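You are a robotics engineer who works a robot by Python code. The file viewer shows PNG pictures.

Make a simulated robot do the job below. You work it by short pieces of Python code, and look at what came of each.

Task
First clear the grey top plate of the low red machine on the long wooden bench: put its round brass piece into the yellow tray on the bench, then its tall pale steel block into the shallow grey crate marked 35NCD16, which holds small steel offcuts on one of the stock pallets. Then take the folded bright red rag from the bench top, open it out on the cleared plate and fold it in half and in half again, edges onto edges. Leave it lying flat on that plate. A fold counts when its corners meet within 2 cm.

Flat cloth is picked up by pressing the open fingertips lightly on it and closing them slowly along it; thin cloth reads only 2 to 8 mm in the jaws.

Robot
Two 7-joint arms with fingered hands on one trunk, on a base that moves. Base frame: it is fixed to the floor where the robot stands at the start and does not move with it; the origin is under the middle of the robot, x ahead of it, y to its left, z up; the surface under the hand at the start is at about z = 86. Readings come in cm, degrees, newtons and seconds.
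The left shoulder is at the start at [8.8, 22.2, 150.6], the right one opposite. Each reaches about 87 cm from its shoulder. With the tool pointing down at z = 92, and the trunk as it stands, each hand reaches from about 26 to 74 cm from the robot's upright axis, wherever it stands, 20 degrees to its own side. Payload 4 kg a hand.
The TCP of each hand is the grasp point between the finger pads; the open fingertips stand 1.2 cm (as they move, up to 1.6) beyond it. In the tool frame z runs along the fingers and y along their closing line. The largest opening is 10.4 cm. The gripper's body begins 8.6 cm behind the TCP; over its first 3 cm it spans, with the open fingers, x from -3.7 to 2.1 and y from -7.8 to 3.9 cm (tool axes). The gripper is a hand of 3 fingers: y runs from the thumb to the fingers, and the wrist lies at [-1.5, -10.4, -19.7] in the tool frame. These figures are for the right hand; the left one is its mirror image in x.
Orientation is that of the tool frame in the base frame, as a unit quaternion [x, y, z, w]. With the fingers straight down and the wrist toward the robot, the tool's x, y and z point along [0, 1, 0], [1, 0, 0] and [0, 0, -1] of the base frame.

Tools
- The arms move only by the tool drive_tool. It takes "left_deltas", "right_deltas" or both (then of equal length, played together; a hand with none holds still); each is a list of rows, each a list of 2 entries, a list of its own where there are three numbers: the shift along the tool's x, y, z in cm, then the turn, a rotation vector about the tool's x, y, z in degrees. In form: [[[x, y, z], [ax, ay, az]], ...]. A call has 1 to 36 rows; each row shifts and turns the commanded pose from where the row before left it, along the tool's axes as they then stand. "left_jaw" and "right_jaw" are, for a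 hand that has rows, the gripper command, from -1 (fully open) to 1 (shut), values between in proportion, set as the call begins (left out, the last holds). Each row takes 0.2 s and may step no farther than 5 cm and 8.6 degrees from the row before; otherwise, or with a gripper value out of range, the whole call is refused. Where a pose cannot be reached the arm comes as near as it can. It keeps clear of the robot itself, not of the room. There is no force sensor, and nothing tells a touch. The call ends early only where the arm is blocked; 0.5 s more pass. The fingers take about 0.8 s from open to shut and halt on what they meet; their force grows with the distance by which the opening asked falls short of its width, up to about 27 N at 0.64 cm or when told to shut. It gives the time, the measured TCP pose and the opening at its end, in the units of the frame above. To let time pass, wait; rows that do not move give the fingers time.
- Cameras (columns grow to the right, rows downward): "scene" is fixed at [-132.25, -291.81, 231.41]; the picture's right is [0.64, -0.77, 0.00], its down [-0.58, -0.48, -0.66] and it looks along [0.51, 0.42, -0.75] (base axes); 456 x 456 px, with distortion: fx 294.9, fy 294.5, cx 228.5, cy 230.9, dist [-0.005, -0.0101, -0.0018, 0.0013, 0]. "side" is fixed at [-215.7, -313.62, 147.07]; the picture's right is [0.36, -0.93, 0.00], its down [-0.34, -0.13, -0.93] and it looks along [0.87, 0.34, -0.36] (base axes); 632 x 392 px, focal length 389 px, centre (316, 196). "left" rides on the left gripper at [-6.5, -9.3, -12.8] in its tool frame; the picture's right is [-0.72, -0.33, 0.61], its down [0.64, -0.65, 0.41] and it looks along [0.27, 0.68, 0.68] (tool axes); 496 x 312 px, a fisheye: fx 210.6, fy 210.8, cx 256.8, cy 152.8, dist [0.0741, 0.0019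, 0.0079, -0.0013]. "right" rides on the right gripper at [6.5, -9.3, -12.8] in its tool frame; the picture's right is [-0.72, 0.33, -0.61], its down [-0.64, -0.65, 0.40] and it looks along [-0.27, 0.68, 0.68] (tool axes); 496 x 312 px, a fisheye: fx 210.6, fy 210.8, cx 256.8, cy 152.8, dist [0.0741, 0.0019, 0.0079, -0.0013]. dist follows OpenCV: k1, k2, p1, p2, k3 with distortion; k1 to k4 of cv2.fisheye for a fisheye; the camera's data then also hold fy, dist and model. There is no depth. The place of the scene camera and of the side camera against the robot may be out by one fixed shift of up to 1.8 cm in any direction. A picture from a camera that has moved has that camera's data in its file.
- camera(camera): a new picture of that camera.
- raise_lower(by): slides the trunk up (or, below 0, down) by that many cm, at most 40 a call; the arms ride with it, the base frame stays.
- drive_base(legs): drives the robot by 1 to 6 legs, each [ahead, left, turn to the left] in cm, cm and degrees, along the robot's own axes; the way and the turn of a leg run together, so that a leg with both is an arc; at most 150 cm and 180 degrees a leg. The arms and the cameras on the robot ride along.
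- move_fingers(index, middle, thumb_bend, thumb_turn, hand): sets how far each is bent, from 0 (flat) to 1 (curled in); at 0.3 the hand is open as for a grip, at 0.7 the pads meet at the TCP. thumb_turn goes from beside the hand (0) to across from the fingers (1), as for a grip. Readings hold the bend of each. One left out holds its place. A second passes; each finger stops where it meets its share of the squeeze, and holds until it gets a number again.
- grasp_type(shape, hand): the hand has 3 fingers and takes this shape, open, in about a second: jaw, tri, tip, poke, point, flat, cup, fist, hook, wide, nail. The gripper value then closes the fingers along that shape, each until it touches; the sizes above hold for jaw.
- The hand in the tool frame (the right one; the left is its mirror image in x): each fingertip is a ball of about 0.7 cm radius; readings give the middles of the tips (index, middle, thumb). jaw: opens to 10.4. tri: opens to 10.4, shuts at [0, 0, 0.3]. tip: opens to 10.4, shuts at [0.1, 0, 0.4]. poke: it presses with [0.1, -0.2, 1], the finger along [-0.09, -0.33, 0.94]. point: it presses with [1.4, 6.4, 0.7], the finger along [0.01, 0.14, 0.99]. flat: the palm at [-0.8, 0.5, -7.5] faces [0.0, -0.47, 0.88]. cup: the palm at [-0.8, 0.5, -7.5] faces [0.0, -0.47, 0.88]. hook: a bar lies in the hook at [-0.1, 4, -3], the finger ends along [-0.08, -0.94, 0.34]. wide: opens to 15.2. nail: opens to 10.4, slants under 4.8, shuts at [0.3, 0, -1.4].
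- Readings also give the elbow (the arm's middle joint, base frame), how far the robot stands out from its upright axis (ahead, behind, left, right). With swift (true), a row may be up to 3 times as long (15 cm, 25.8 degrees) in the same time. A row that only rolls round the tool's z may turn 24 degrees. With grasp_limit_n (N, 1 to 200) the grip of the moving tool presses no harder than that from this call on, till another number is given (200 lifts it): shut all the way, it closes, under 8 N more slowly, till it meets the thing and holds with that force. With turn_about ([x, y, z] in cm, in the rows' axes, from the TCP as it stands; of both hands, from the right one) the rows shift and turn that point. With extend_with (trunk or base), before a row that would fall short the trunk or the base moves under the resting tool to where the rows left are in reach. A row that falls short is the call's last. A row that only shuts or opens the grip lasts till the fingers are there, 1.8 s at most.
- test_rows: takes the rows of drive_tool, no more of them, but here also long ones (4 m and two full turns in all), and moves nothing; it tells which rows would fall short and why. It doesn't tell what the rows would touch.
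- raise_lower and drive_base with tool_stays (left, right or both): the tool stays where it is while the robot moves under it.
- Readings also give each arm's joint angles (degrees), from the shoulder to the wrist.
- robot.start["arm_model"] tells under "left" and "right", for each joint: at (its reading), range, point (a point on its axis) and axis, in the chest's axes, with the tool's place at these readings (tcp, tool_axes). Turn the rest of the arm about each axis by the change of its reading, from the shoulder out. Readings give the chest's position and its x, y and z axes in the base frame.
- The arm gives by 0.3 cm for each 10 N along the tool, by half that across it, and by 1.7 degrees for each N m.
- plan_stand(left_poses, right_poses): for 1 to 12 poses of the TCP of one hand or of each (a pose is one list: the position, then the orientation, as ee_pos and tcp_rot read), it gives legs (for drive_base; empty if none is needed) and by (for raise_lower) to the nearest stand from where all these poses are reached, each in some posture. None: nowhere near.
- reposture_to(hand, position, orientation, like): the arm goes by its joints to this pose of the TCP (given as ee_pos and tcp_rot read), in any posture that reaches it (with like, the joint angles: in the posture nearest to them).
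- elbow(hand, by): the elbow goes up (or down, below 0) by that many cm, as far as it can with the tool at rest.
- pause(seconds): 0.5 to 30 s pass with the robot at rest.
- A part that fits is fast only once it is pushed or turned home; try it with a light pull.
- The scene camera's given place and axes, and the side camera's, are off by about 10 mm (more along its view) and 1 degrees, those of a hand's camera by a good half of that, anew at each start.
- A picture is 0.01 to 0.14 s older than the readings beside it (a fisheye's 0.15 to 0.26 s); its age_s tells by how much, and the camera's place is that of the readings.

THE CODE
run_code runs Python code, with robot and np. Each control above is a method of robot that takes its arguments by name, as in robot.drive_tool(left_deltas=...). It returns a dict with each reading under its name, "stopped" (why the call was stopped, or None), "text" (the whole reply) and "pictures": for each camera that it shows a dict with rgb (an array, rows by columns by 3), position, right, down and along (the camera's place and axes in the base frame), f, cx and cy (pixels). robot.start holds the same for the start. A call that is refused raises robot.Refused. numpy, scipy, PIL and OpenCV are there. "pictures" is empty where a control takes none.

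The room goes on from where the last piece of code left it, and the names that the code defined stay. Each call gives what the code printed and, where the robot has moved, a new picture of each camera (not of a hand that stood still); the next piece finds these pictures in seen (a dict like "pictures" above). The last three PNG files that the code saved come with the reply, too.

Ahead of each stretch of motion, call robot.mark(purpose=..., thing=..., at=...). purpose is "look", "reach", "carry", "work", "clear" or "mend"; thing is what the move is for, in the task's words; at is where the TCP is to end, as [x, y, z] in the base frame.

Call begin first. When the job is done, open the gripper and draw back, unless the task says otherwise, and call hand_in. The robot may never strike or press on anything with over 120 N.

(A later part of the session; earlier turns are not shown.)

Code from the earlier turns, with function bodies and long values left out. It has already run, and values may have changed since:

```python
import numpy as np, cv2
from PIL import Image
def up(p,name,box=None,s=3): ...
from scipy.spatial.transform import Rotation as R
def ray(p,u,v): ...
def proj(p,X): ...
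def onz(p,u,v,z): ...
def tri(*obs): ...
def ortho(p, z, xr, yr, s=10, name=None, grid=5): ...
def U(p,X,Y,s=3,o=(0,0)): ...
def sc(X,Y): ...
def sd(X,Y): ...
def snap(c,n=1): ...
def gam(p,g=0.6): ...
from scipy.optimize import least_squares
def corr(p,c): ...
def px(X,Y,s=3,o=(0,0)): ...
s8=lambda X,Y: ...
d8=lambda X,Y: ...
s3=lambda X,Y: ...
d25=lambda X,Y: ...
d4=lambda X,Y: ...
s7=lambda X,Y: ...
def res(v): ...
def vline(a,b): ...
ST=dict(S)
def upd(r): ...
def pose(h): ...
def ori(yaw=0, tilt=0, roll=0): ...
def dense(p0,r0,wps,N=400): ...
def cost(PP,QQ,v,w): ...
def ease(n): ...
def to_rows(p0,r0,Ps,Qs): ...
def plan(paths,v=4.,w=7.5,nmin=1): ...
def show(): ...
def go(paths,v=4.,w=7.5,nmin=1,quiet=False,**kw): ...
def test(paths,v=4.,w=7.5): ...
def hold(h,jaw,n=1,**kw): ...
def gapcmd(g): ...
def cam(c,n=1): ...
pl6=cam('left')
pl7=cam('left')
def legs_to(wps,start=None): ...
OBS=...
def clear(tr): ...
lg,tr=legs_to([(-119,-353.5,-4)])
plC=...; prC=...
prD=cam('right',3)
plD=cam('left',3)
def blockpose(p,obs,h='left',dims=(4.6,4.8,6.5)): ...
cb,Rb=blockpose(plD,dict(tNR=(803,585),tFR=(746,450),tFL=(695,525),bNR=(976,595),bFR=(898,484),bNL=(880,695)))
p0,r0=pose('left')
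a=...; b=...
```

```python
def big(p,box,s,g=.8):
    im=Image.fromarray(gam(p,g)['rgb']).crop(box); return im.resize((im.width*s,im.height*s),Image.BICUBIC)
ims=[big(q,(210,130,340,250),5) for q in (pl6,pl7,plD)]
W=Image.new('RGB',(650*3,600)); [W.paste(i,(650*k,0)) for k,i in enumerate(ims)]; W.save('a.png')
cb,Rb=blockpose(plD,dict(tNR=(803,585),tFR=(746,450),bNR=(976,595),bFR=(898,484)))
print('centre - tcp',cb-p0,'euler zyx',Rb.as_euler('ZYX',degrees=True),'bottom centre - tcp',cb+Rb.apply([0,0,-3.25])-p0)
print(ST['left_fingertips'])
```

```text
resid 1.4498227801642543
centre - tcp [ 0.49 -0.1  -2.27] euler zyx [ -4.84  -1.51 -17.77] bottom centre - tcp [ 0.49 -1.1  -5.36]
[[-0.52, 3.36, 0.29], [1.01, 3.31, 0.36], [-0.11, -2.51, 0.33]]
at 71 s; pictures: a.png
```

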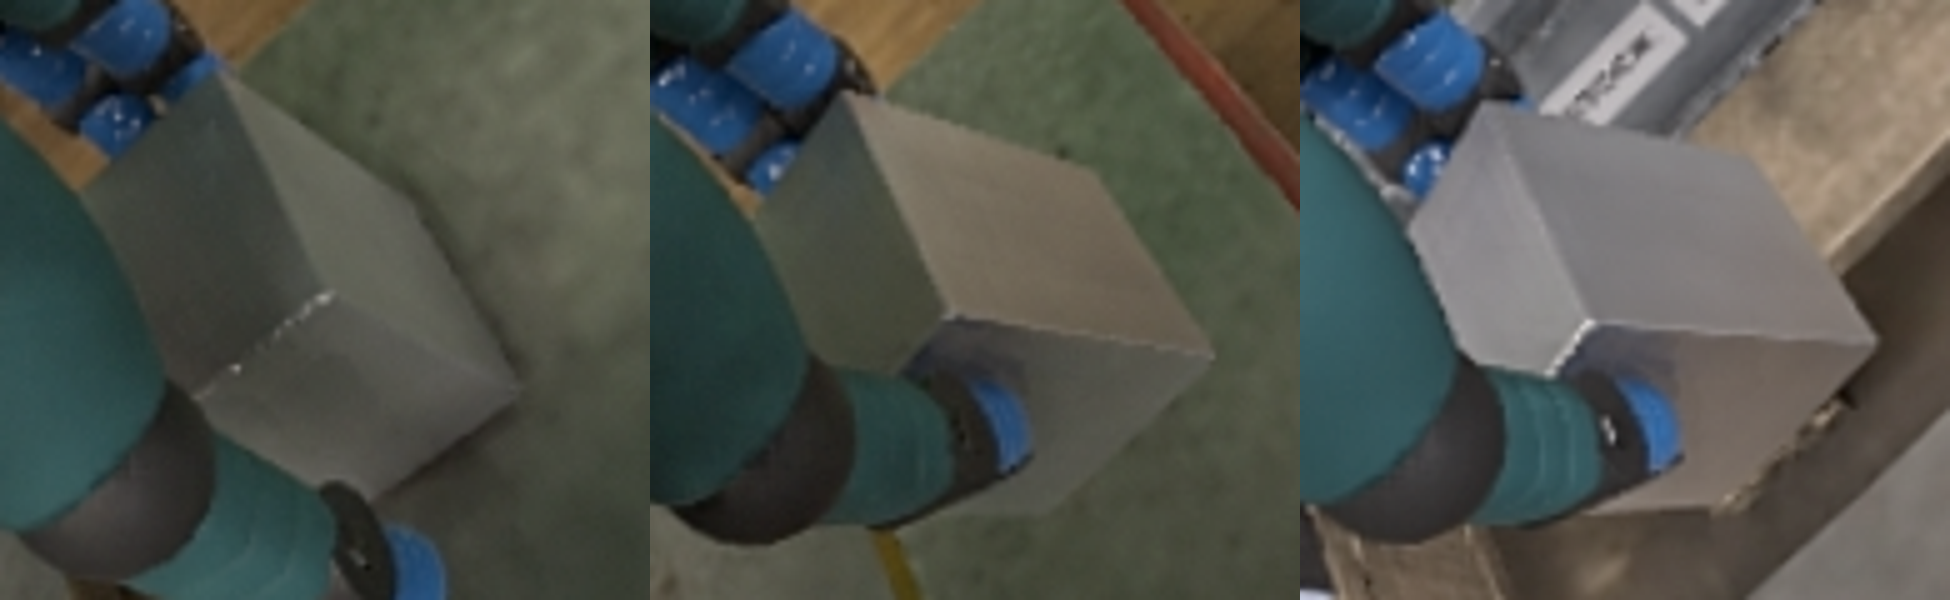

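```python
# block pose in the tool frame
bt=r0.inv().apply(cb-p0); Rbt=r0.inv()*Rb
oT=ori(3,0,13)
print('block euler at goal',(oT*Rbt).as_euler('ZYX',degrees=True),'bottom centre offset',oT.apply(bt+Rbt.apply([0,0,-3.25])))
path={'left':[([-62,-346,36.8],ori(0,0,6)),([-45,-354,35],oT)]}
t=test(path,3)
```

```text
block euler at goal [ 1.97 -1.31 -4.76] bottom centre offset [ 0.56  0.21 -5.46]
every row is in reach
left fingertips at the last pose, as now bent (base frame): [[-41.6, -354.2, 34.3], [-41.7, -352.8, 34.7], [-47.4, -354.2, 34.5]]
at 71 s; pictures: scene, side
```

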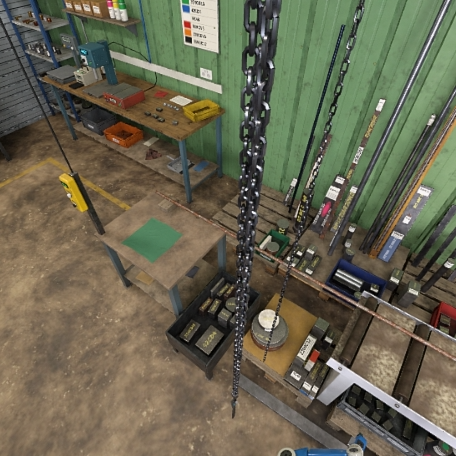

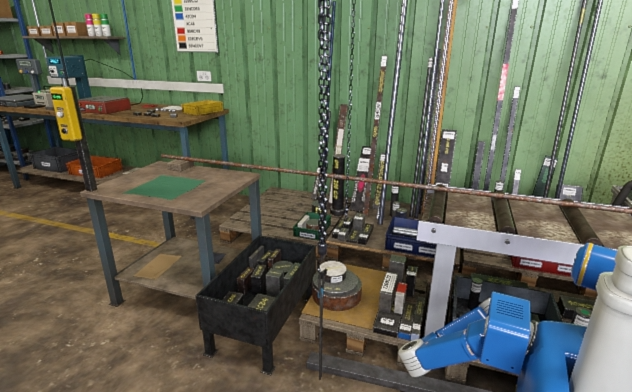

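```python
robot.mark(purpose='carry',thing='tall pale steel block',at=[-44.6,-354.4,20.6])
path={'left':[([-62,-345,36.8],ori(0,0,6)),([-45,-353.2,35],oT)]}
r=go(path,v=3.5)
plE=cam('left',3); up(gam(plE,.7),'a.png',s=3); ortho(gam(plE,.55),19,(-60,-25),(-370,-335),24,'b.png',1)
```

```text
rows 12
left [ -44.97 -353.2    34.92] yaw,tilt,roll [ 3.  -0.1 13. ] gap 4.08 elb [-80.22, -336.56, 53.07] q [61.3, 10.0, -36.5, 52.9, 9.3, -79.2, 42.6]
right [ -83.01 -384.     33.78] yaw,tilt,roll [-4.8 -0.2  0.1] gap 6.4 elb [-120.8, -393.31, 39.36] q [-14.3, 32.5, -0.1, 143.7, 22.3, -87.2, 22.5]
t 74.9 base [-119.27, -353.52, -4.5] trunk [-7.3, 86.7] out [80.9, 34.7, 30.1, 47.0] stopped None
at 75 s; pictures: scene, left, side, a.png, b.png
```

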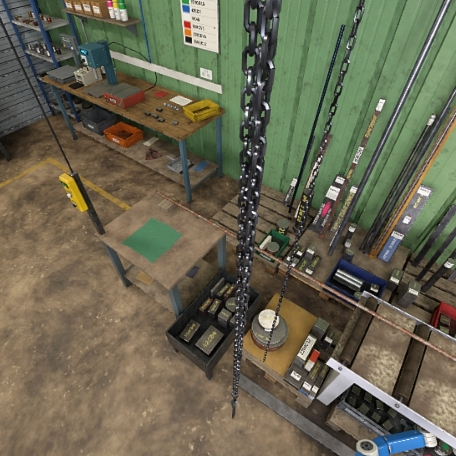

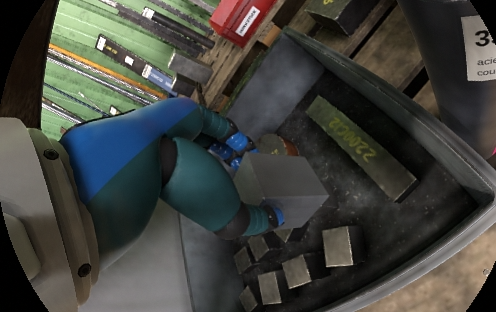

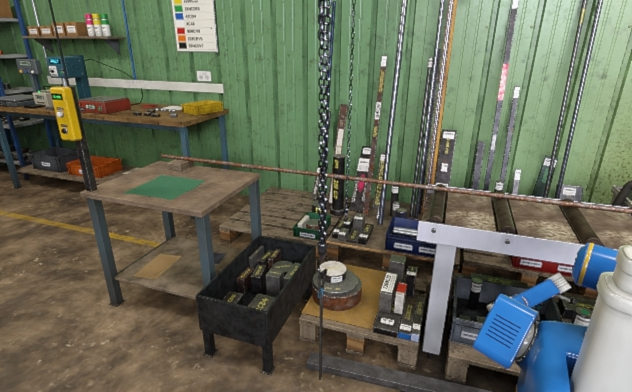

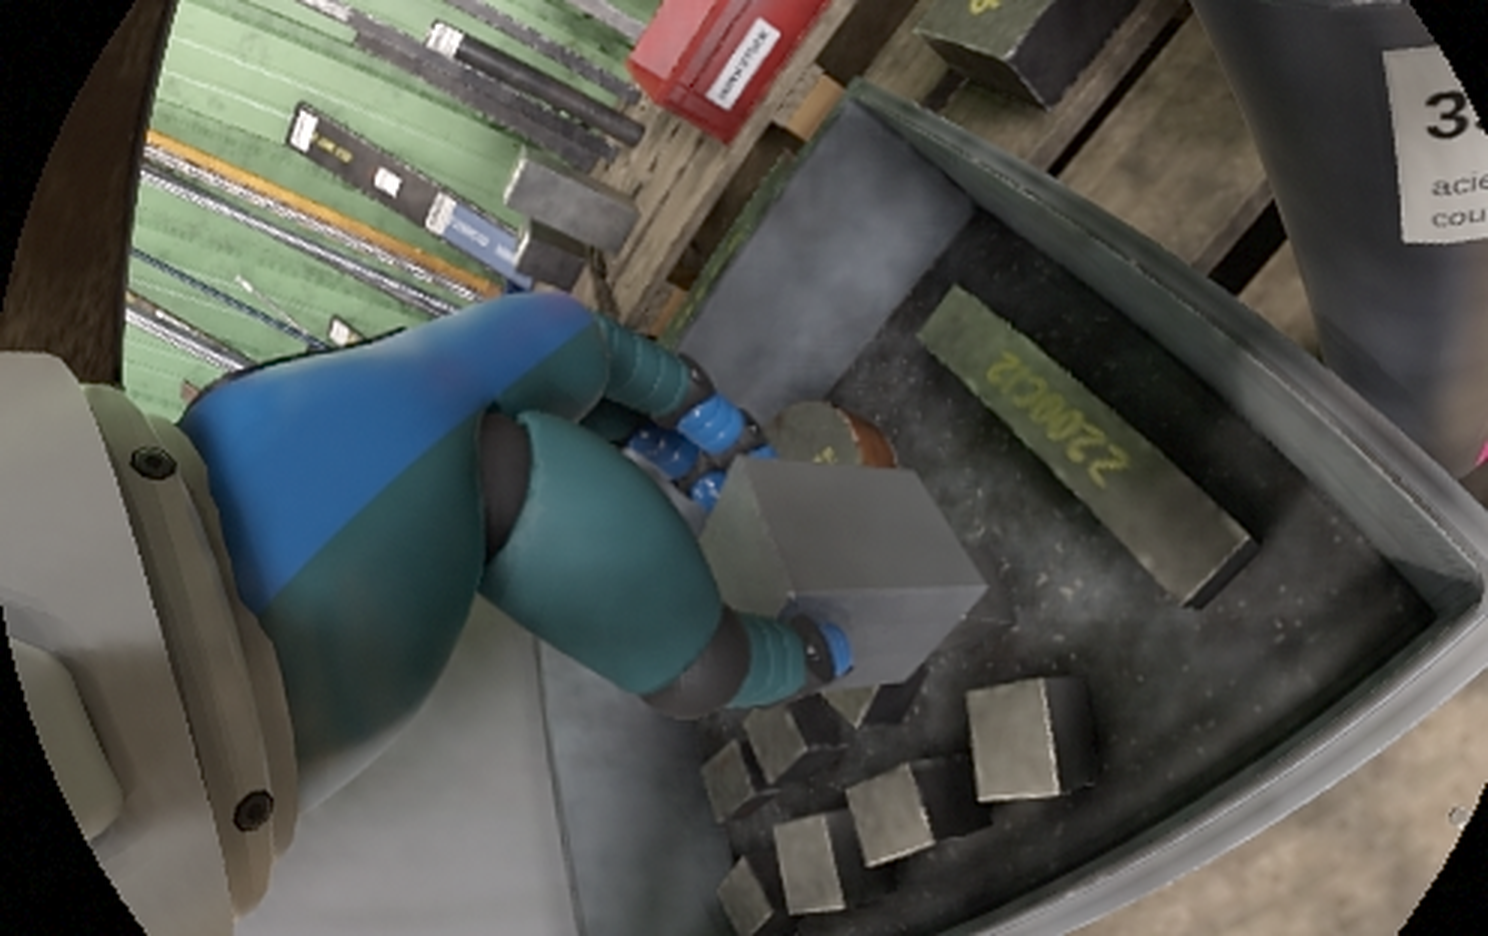

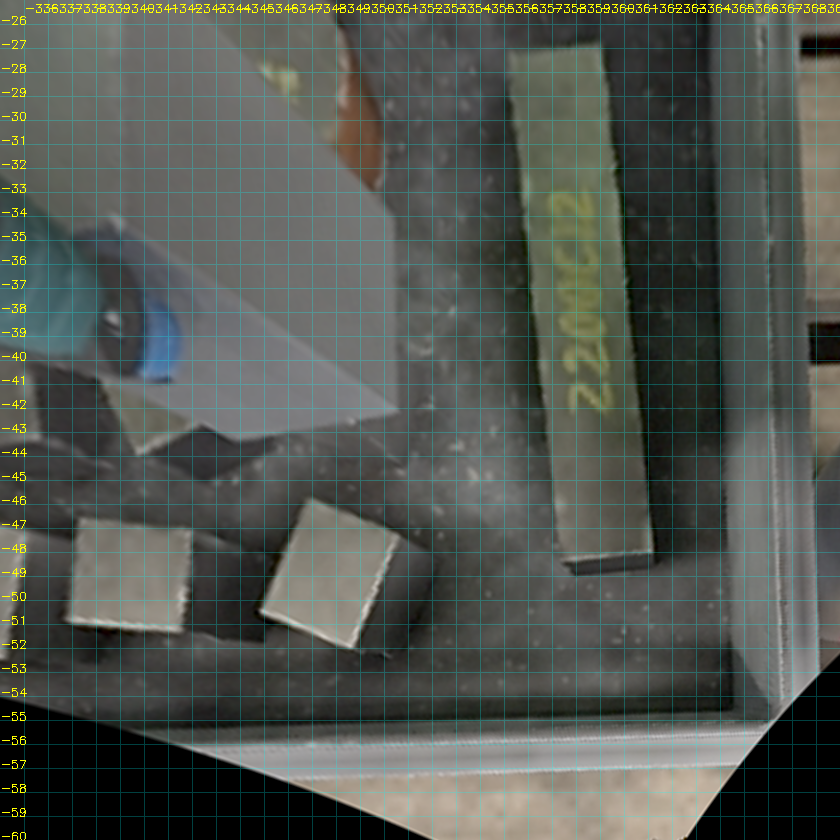

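```python
p0,r0=pose('left')
cb,Rb=blockpose(plE,dict(tNR=(793,594),tFR=(737,458),bNR=(988,586),bFR=(913,469)))
print('centre - tcp',cb-p0,'euler zyx',Rb.as_euler('ZYX',degrees=True),'bottom centre - tcp',cb+Rb.apply([0,0,-3.25])-p0)
for n,a,b in [('bar near L',(1183,604),(1115,391)),('bar far L',(917,336),(993,314)),('cube near R corner',(1044,679),(1073,421))]:
    print(n,*tri(U(plE,*a),U(plC,*b)))
print('floor FR',tri(U(plE,977,205),U(plD,895,80)), 'floor NR',onz(plE,*px(1437,618),14.6), 'cube foot',onz(plE,*px(1086,678),14.6))
print(ST['left_fingertips'])
t=test({'left':[([-44.8,-354,20.3],oT)]},3)
```

```text
resid 0.8478881820432775
centre - tcp [ 0.35  0.14 -2.3 ] euler zyx [  1.03  -0.49 -13.27] bottom centre - tcp [ 0.4  -0.6  -5.46]
bar near L [ -48.1  -358.27   17.1 ] [0.14, 0.14]
bar far L [ -27.49 -356.25   19.02] [0.08, 0.08]
cube near R corner [ -47.66 -351.77   18.76] [0.37, 0.37]
floor FR (array([ -19.14, -364.81,   14.42]), [0.28, 0.28]) floor NR [ -54.71 -365.9    14.6 ] cube foot [ -47.54 -351.8    14.6 ]
[[-0.62, 3.29, 0.43], [1.04, 3.43, 0.47], [0.08, -2.57, 0.3]]
left hand would fall short: row 6, 7 (row 6: the arm is stretched; short by 0.3 cm and 0.0 degrees; the last pose is in reach with the trunk moved by -5.0 cm; with extend_with the robot looks for a place from which the rows are in reach)
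left fingertips at the last pose, as now bent (base frame): [[-41.4, -354.4, 19.7], [-41.4, -352.8, 20.1], [-47.2, -354.0, 19.9]]
at 75 s; pictures: scene, side
```

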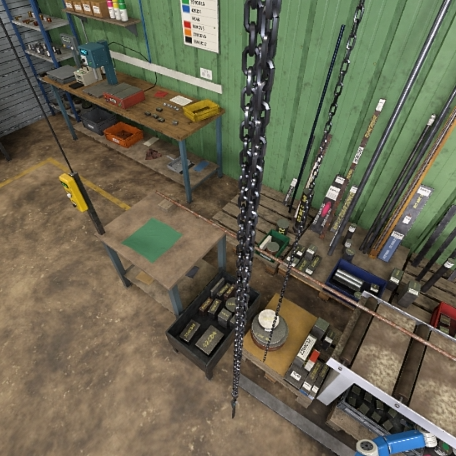

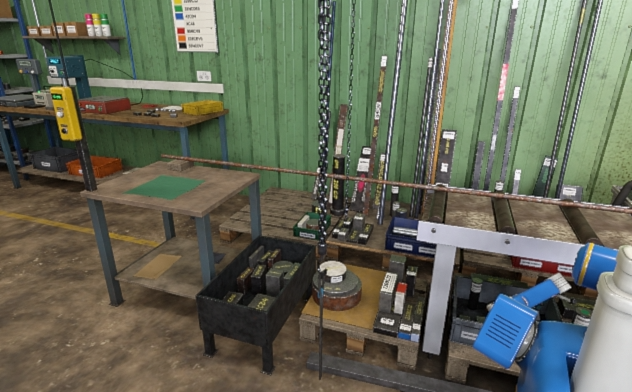

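```python
r=upd(robot.raise_lower(by=-6.5)); show()
r=go({'left':[([-44.8,-354.15,25.5],oT),([-44.8,-354.15,20.25],oT)]},v=2)
plF=cam('left',3); up(gam(plF,.7),'a.png',s=3); ortho(gam(plF,.55),14.8,(-56,-30),(-366,-340),30,'b.png',1)
print(ST['left_fingertips'])
```

```text
left [ -44.93 -353.19   28.44] yaw,tilt,roll [ 3.  -0.2 13.1] gap 4.09 elb [-79.99, -336.29, 46.6] q [61.9, 10.6, -37.8, 52.9, 10.7, -79.3, 43.1]
right [ -83.11 -383.93   27.24] yaw,tilt,roll [-4.8 -0.2 -0. ] gap 6.4 elb [-120.75, -393.39, 32.46] q [-14.1, 32.4, 0.1, 143.9, 22.5, -87.5, 22.5]
t 76.3 base [-119.27, -353.52, -4.5] trunk [-0.8, 93.2] out [80.9, 34.7, 30.1, 47.0] stopped None
rows 6
left [ -44.64 -354.45   20.82] yaw,tilt,roll [ 3.   0.7 13.1] gap 4.11 elb [-81.29, -339.93, 45.24] q [61.4, 4.2, -39.8, 37.3, 6.8, -66.0, 46.8]
right [ -83.16 -383.95   27.29] yaw,tilt,roll [-4.8 -0.1  0.1] gap 6.4 elb [-120.75, -393.39, 32.46] q [-14.2, 32.3, 0.0, 143.8, 22.4, -87.5, 22.4]
t 77.8 base [-119.26, -353.53, -4.5] trunk [-0.8, 93.2] out [81.3, 34.7, 30.1, 47.0] stopped None
[[-0.59, 3.24, 0.45], [1.06, 3.25, 0.32], [-0.06, -2.65, 0.36]]
at 78 s; pictures: scene, right, left, side, a.png, b.png
```

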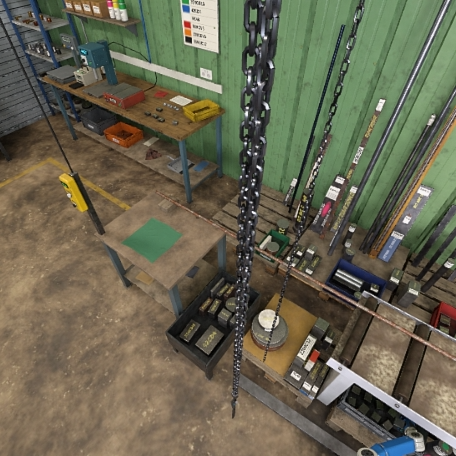

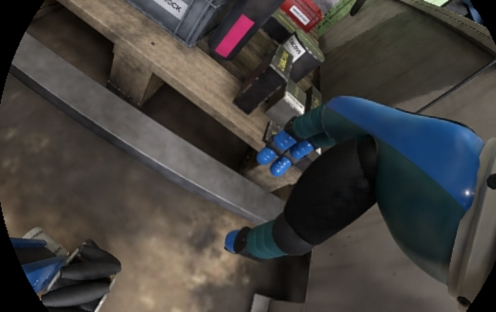

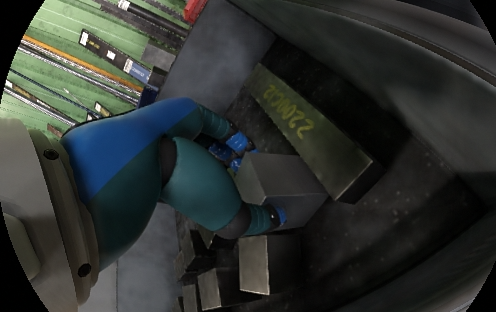

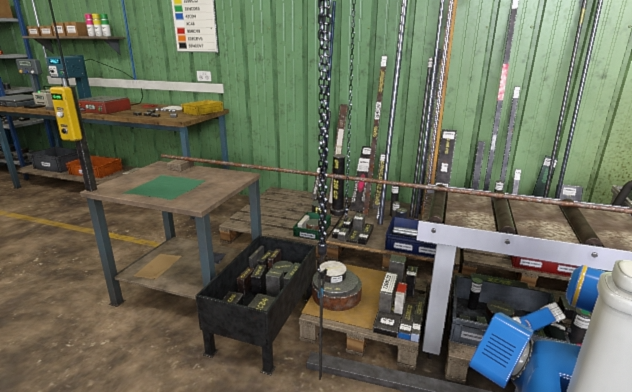

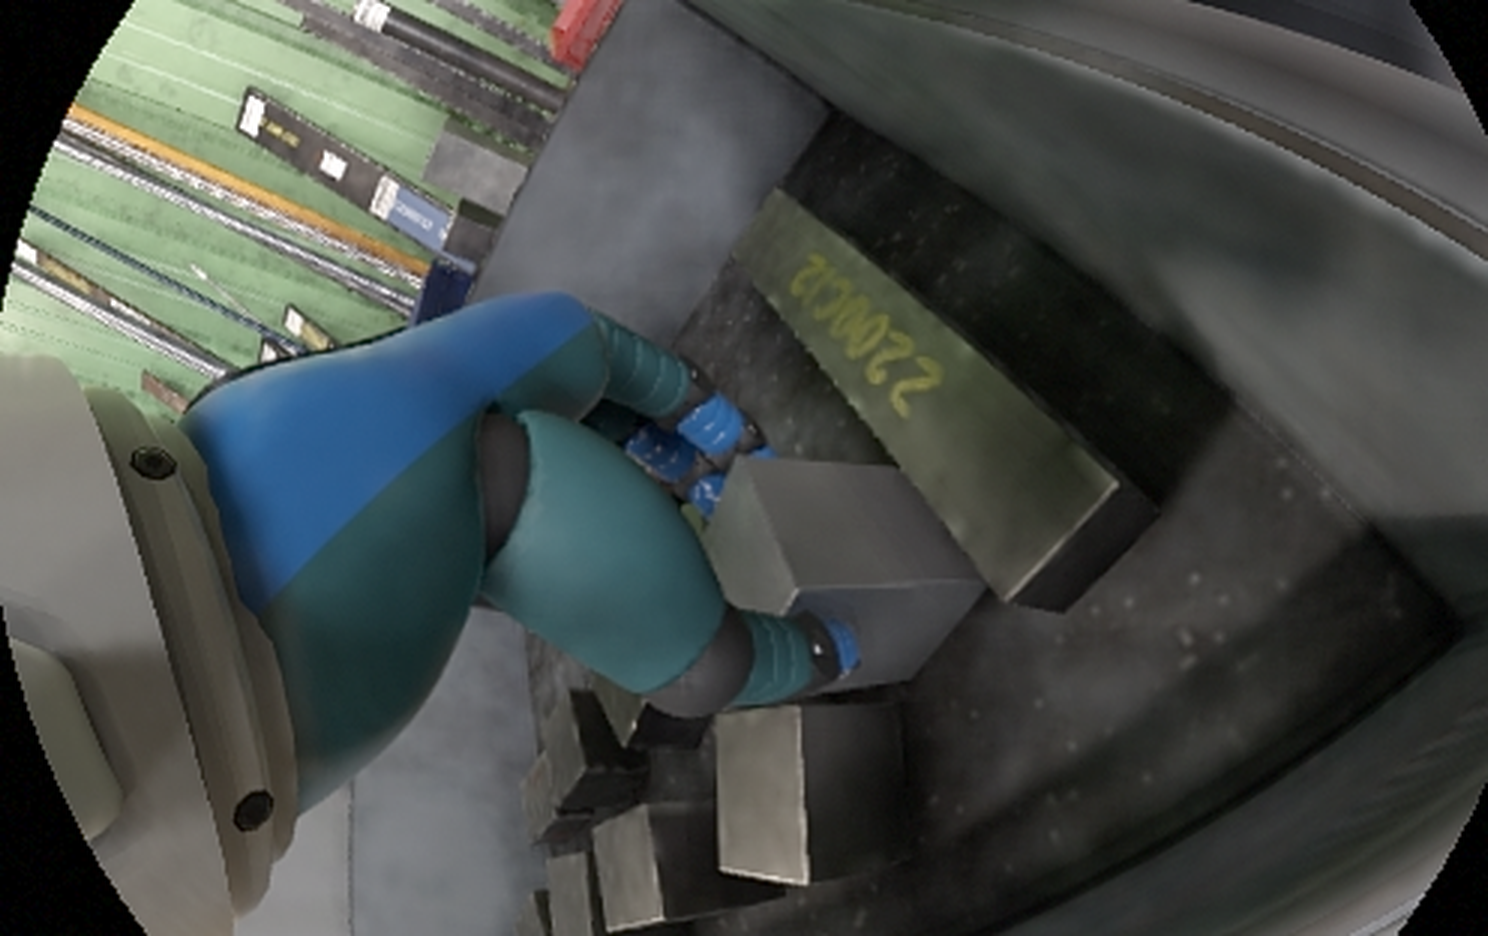

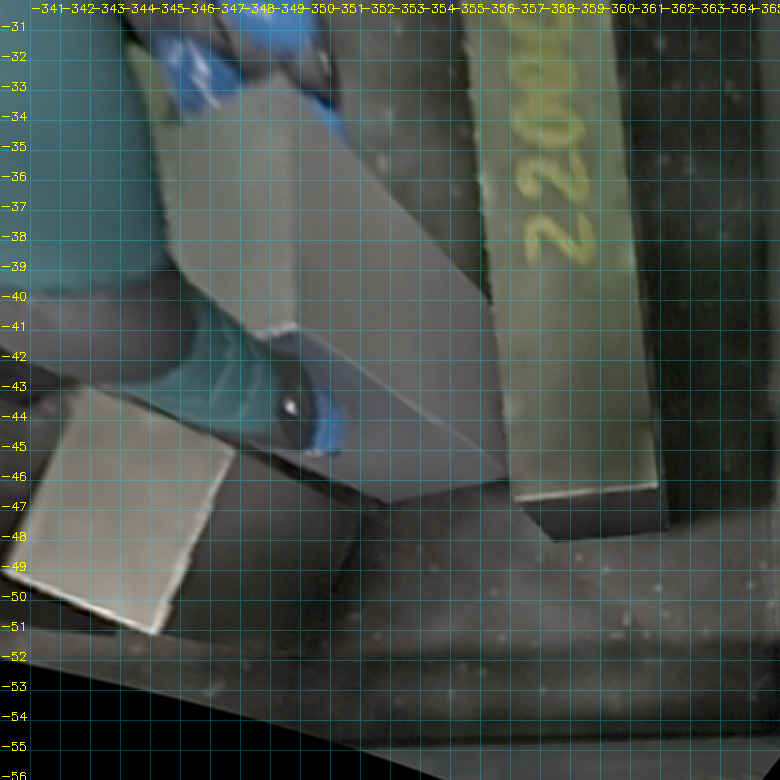

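```python
robot.mark(purpose='clear',thing='tall pale steel block',at=[-76,-335,31])
hold('left',gapcmd(7),2)
r=go({'left':[([-45,-354.3,27],oT),([-48,-352.5,32.5],ori(2,0,8))]},v=3)
plG=cam('left',2); up(gam(plG,.7),'a.png',s=3)
```

```text
rows 6
left [ -48.08 -352.29   32.6 ] yaw,tilt,roll [1.8 0.1 7.8] gap 7.01 elb [-80.6, -332.07, 44.59] q [56.3, 16.9, -34.1, 72.7, 14.1, -87.8, 43.1]
right [ -83.02 -383.88   27.42] yaw,tilt,roll [-4.8 -0.2  0.1] gap 6.4 elb [-120.63, -393.52, 32.63] q [-13.9, 32.4, 0.2, 144.0, 22.7, -88.0, 22.5]
t 81.3 base [-119.27, -353.52, -4.5] trunk [-0.8, 93.2] out [78.1, 34.7, 32.9, 47.0] stopped None
at 81 s; pictures: scene, left, side, a.png
```

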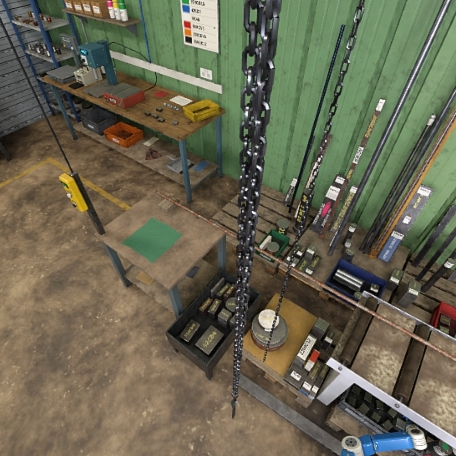

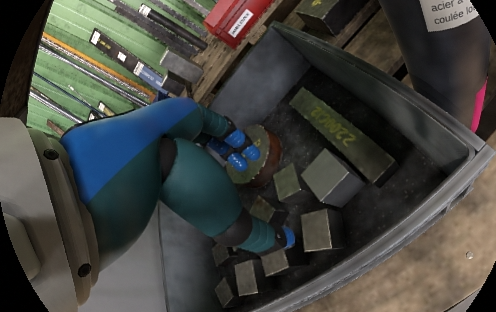

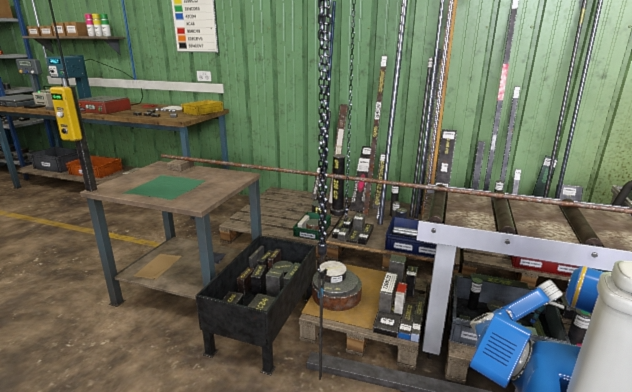

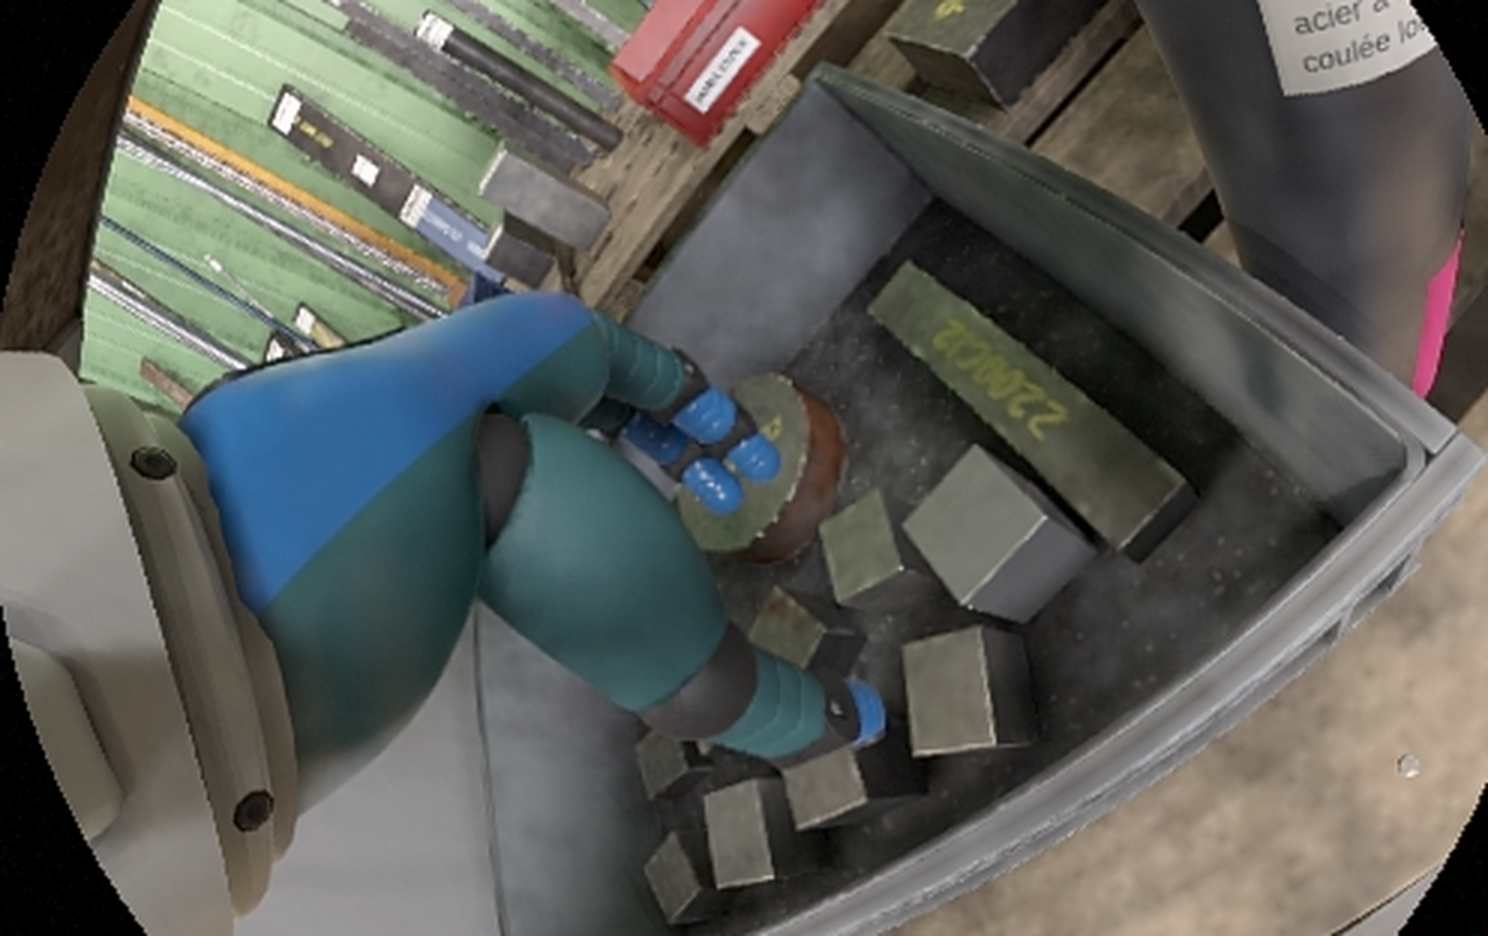

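```python
robot.mark(purpose='clear',thing='tall pale steel block',at=[-76,-333,32])
r=go({'left':[([-62,-344,33],ori(-1,0,3)),([-76.5,-333,32],ori(-4.5))]},v=4.5)
if ST['left_ee_pos'][0]<-73 and not ST['stopped']:
    robot.mark(purpose='reach',thing='folded bright red rag',at=[75,-27,88])
    upd(robot.raise_lower(by=40)); upd(robot.raise_lower(by=40)); show()
OBS.pop('bar',None)
lg,tr=legs_to([(-172,-335,0),(-172,-200,0),(-168,-85,0),(-110,-25,0),(-3,-16,1)]); print(lg); clear(tr)
```

```text
rows 9
left [ -75.86 -333.74   32.15] yaw,tilt,roll [-4.1 -0.4  0.4] gap 7.01 elb [-106.38, -321.17, 29.5] q [0.6, 20.5, -0.4, 143.9, 16.1, -105.5, 17.4]
right [ -83.01 -383.86   27.43] yaw,tilt,roll [-4.8 -0.2 -0. ] gap 6.4 elb [-120.83, -393.49, 32.71] q [-14.0, 32.4, 0.1, 143.8, 22.5, -87.7, 22.5]
t 84.3 base [-119.27, -353.52, -4.5] trunk [-0.8, 93.2] out [48.9, 34.8, 40.2, 47.0] stopped None
left [ -75.86 -333.78  112.13] yaw,tilt,roll [-4.1 -0.5  0.5] gap 7.01 elb [-106.25, -321.04, 109.01] q [0.9, 20.3, -0.3, 144.0, 16.0, -105.9, 17.4]
right [ -82.95 -383.9   107.28] yaw,tilt,roll [-4.8 -0.2 -0. ] gap 6.4 elb [-120.61, -393.67, 112.07] q [-13.9, 32.5, 0.2, 143.9, 22.8, -87.9, 22.6]
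t 95.0 base [-119.27, -353.52, -4.5] trunk [-80.8, 13.2] out [49.1, 34.8, 40.1, 47.1] stopped None
[[-53.43, 16.44, 4.5], [0.0, 135.0, 0.0], [4.0, 115.0, 0.0], [58.0, 60.0, 0.0], [107.08, 8.07, 1.0]]
{'table': 35, 'pendant': 28, 'bin': 26, 'chain': 15, 'thin': 33, 'saw': 8} xmin -203.0
at 95 s; pictures: scene, right, left, side
```

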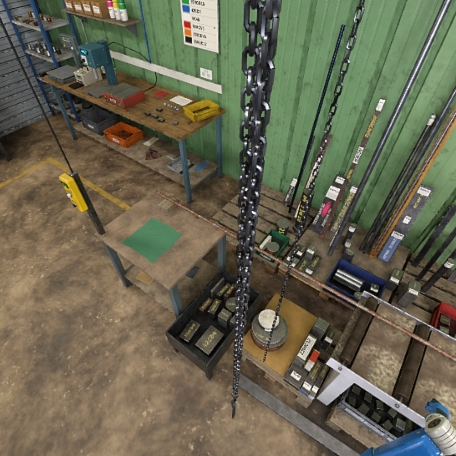

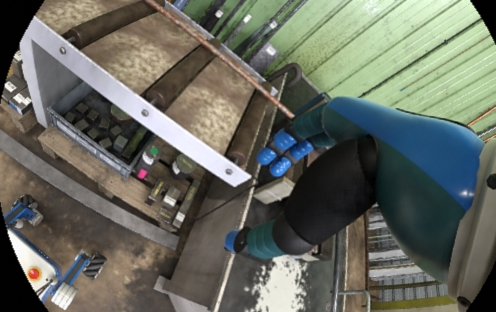

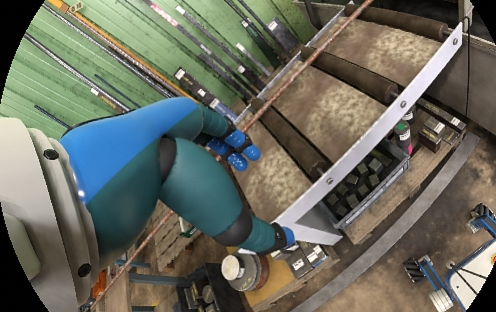

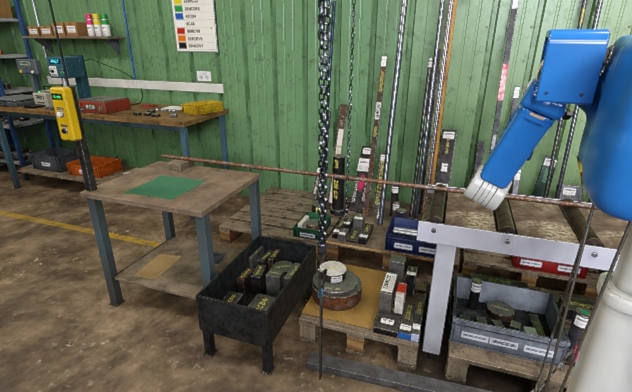

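```python
robot.mark(purpose='reach',thing='folded bright red rag',at=[75,-27,88])
lg,tr=legs_to([(-176,-335,0),(-176,-200,0),(-170,-90,0),(-115,-35,0),(-22,-24,1)]); print(lg); clear(tr)
r=upd(robot.drive_base(legs=lg)); show()
pr=cam('right',2);pl=cam('left',2); up(pr,'a.png',s=2.5);up(pl,'b.png',s=2.5)
```

```text
[[-57.43, 16.28, 4.5], [0.0, 135.0, 0.0], [6.0, 110.0, 0.0], [55.0, 55.0, 0.0], [93.09, 10.19, 1.0]]
{'table': 33, 'pendant': 26, 'bin': 30, 'chain': 19, 'thin': 33, 'saw': 8} xmin -207.0
left [-132.29 -126.31  112.16] yaw,tilt,roll [ 1.3 -0.4  0.4] gap 7.01 elb [-163.61, -116.73, 109.57] q [1.0, 20.3, -0.3, 144.0, 16.1, -106.0, 17.4]
right [-134.77 -176.94  107.29] yaw,tilt,roll [ 0.6 -0.1 -0.1] gap 6.4 elb [-171.2, -190.21, 112.51] q [-13.7, 32.5, 0.1, 144.0, 22.7, -88.2, 22.7]
t 111.7 base [-173.68, -150.92, 0.9] trunk [-80.6, 13.4] out [49.0, 33.7, 40.1, 47.1] stopped stopped in leg 3: the robot was blocked (the scanner: something stands in the base's way); the commanded pose is now the measured one
at 112 s; pictures: scene, right, left, side, a.png, b.png
```

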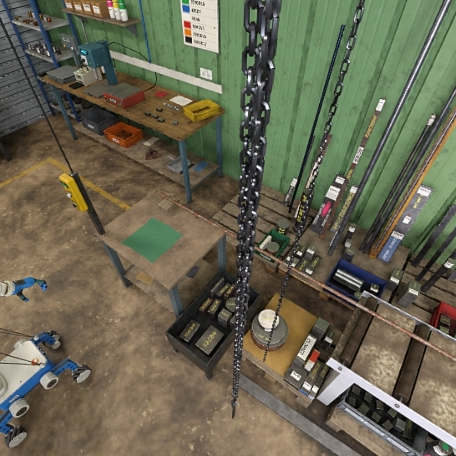

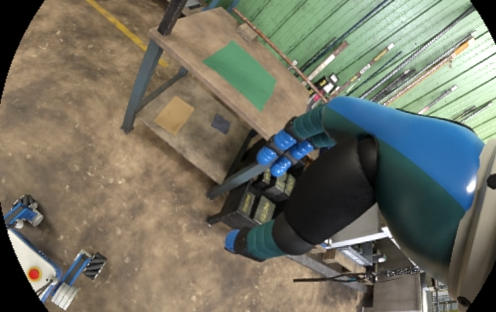

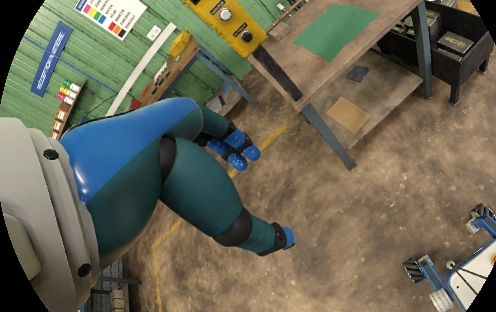

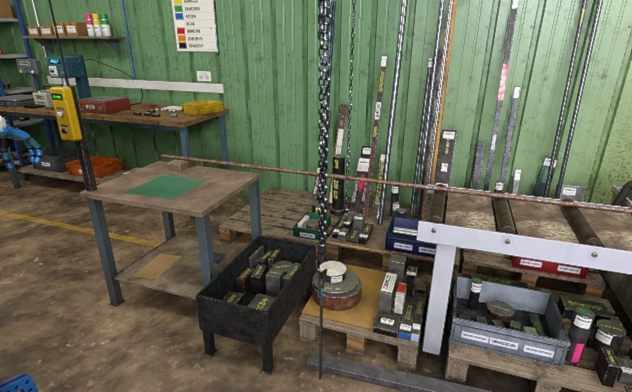

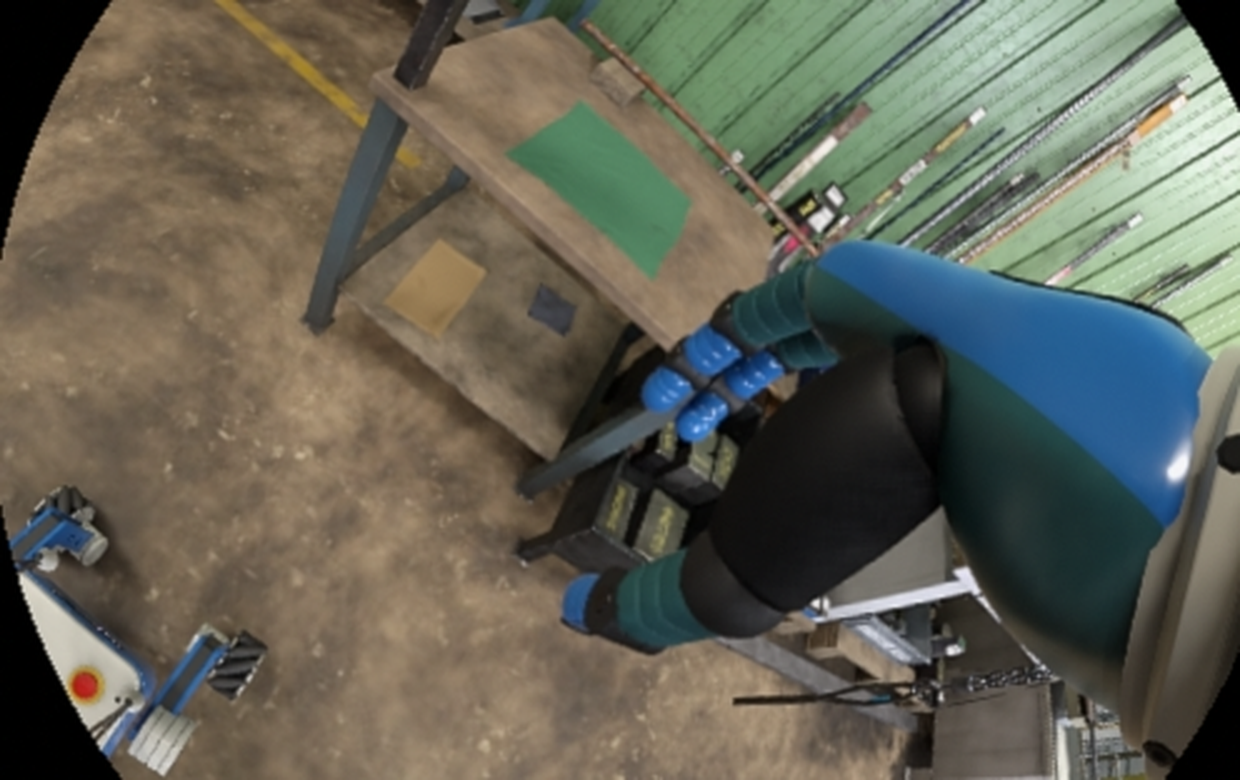

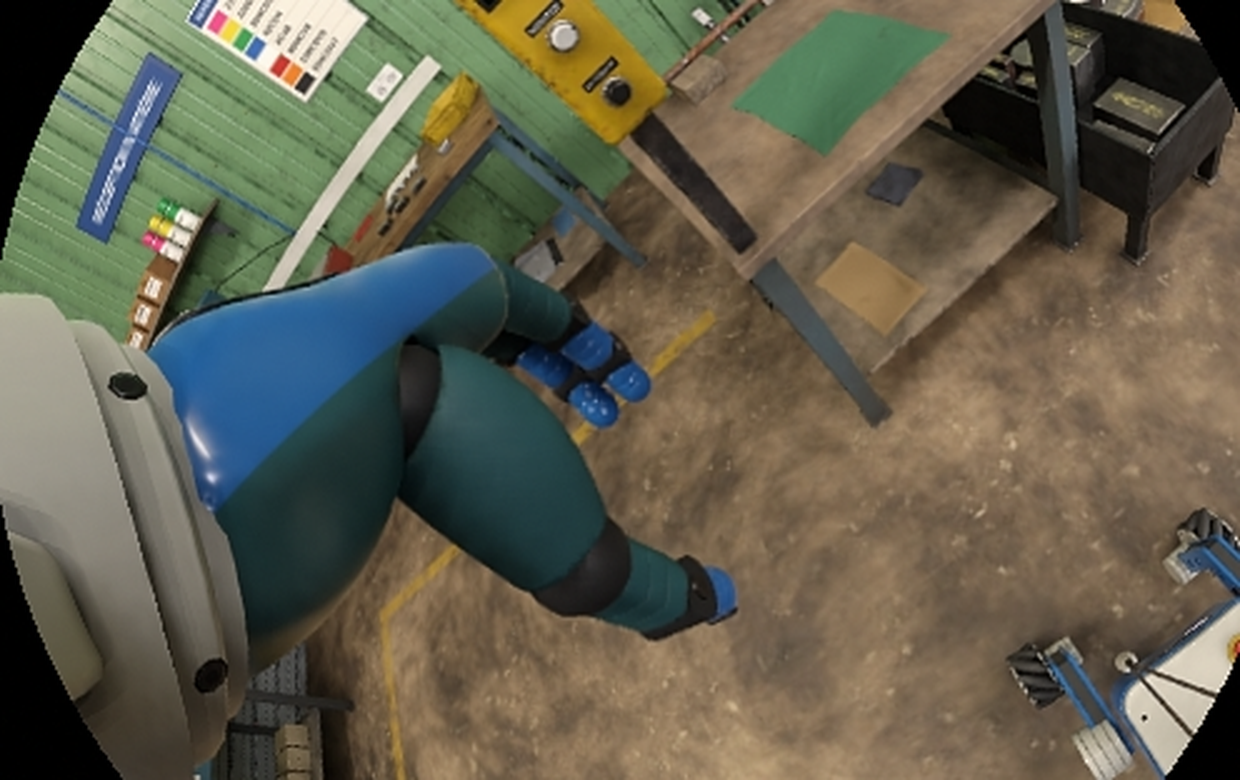

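```python
print(r['text'])
sc2=cam('scene',3); sd2=cam('side',3)
a=ortho(sc2,0,(-260,-60),(-220,20),3,None,20); b=ortho(pl,0,(-260,-60),(-220,20),3,None,20)
Image.fromarray(np.hstack([a,b])).save('a.png')
up(sc2,'b.png',(0,180,140,456),s=4)
```

```text
clock: 111.7
left_ee_pos: [-132.29, -126.31, 112.16]
left_tcp_rot: [0.699, 0.715, 0.0, -0.005]
left_finger_gap: 7.01
left_shape: jaw
left_bend: [0.43, 0.43, 0.43, 0.99]
left_fingertips: [[-0.55, 4.26, 0.44], [1.13, 4.13, 0.38], [0.04, -4.43, 0.27]]
left_joint angles: [1.0, 20.3, -0.3, 144.0, 16.1, -106.0, 17.4]
left_elbow: [-163.61, -116.73, 109.57]
right_ee_pos: [-134.77, -176.94, 107.29]
right_tcp_rot: [0.704, 0.711, -0.001, 0.0]
right_finger_gap: 6.4
right_shape: jaw
right_bend: [0.45, 0.45, 0.46, 0.99]
right_fingertips: [[0.6, 4.04, 0.42], [-1.04, 3.95, 0.36], [-0.08, -3.99, 0.3]]
right_joint angles: [-13.7, 32.5, 0.1, 144.0, 22.7, -88.2, 22.7]
right_elbow: [-171.2, -190.21, 112.51]
trunk travel left (down, up): [-80.6, 13.4]
robot x, y, heading: [-173.68, -150.92, 0.9]
stands out: [49.0, 33.7, 40.1, 47.1]
chest position: [-173.81, -150.63, 138.99]
chest axes: [[0.9999, 0.0119, -0.0012], [-0.0119, 0.9999, 0.0003], [0.0012, -0.0003, 1.0]]
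stopped in leg 3: the robot was blocked (the scanner: something stands in the base's way); the commanded pose is now the measured one
at 112 s; pictures: a.png, b.png
```

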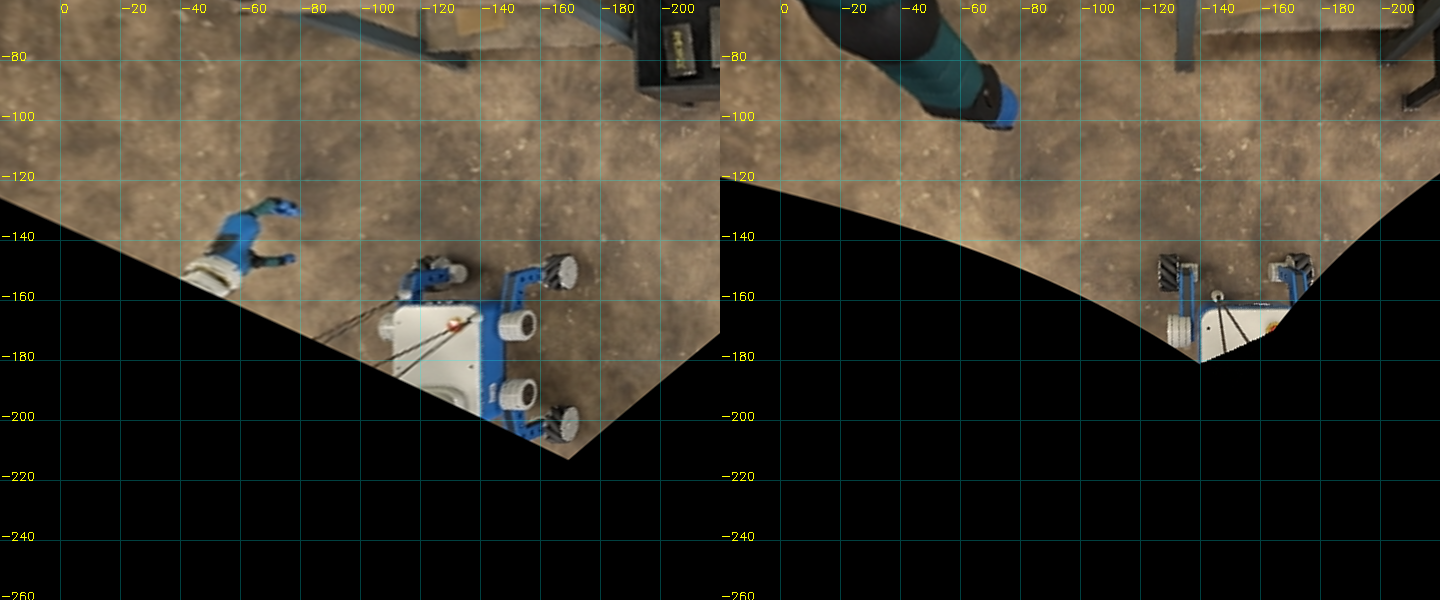

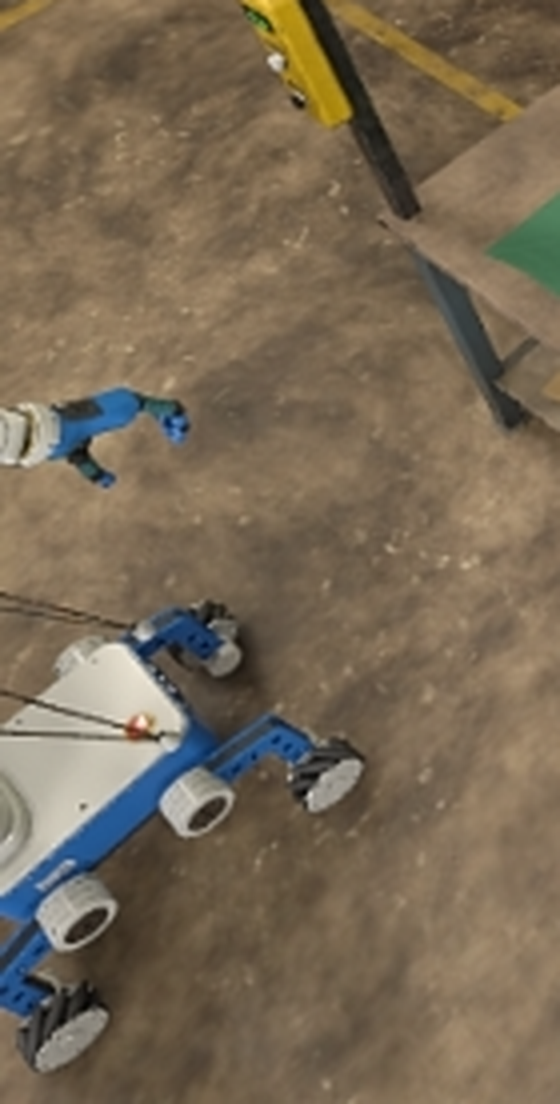

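```python
robot.mark(purpose='mend',thing='way back to the long wooden bench',at=[15,-50,107])
lg,tr=legs_to([(-153,-146,0.9),(-151,-95,0.9),(-112,-40,0.9),(-22,-24,1)]); print(lg); clear(tr)
r=upd(robot.drive_base(legs=lg)); show()
pr=cam('right',2);pl=cam('left',2); up(pr,'a.png',s=2.5);up(pl,'b.png',s=2.5)
```

```text
[[20.75, 4.59, 0.0], [2.8, 50.96, 0.0], [39.86, 54.38, 0.0], [90.25, 14.51, 0.1]]
{'table': 18, 'pendant': 10, 'bin': 31, 'chain': 83, 'thin': 96, 'saw': 218} xmin -205.11598049166247
left [ 18.86  -0.51 112.03] yaw,tilt,roll [ 1.3 -0.6  0.2] gap 7.01 elb [-12.76, 8.91, 108.92] q [0.9, 20.3, -0.2, 144.2, 16.1, -106.1, 17.4]
right [ 16.63 -51.21 107.48] yaw,tilt,roll [ 0.6 -0.2 -0.1] gap 6.4 elb [-19.95, -64.37, 112.19] q [-13.8, 32.5, 0.2, 144.1, 22.7, -88.2, 22.7]
t 123.5 base [-22.92, -25.01, 0.9] trunk [-80.6, 13.4] out [49.2, 33.4, 40.2, 47.0] stopped None
at 123 s; pictures: scene, right, left, side, a.png, b.png
```

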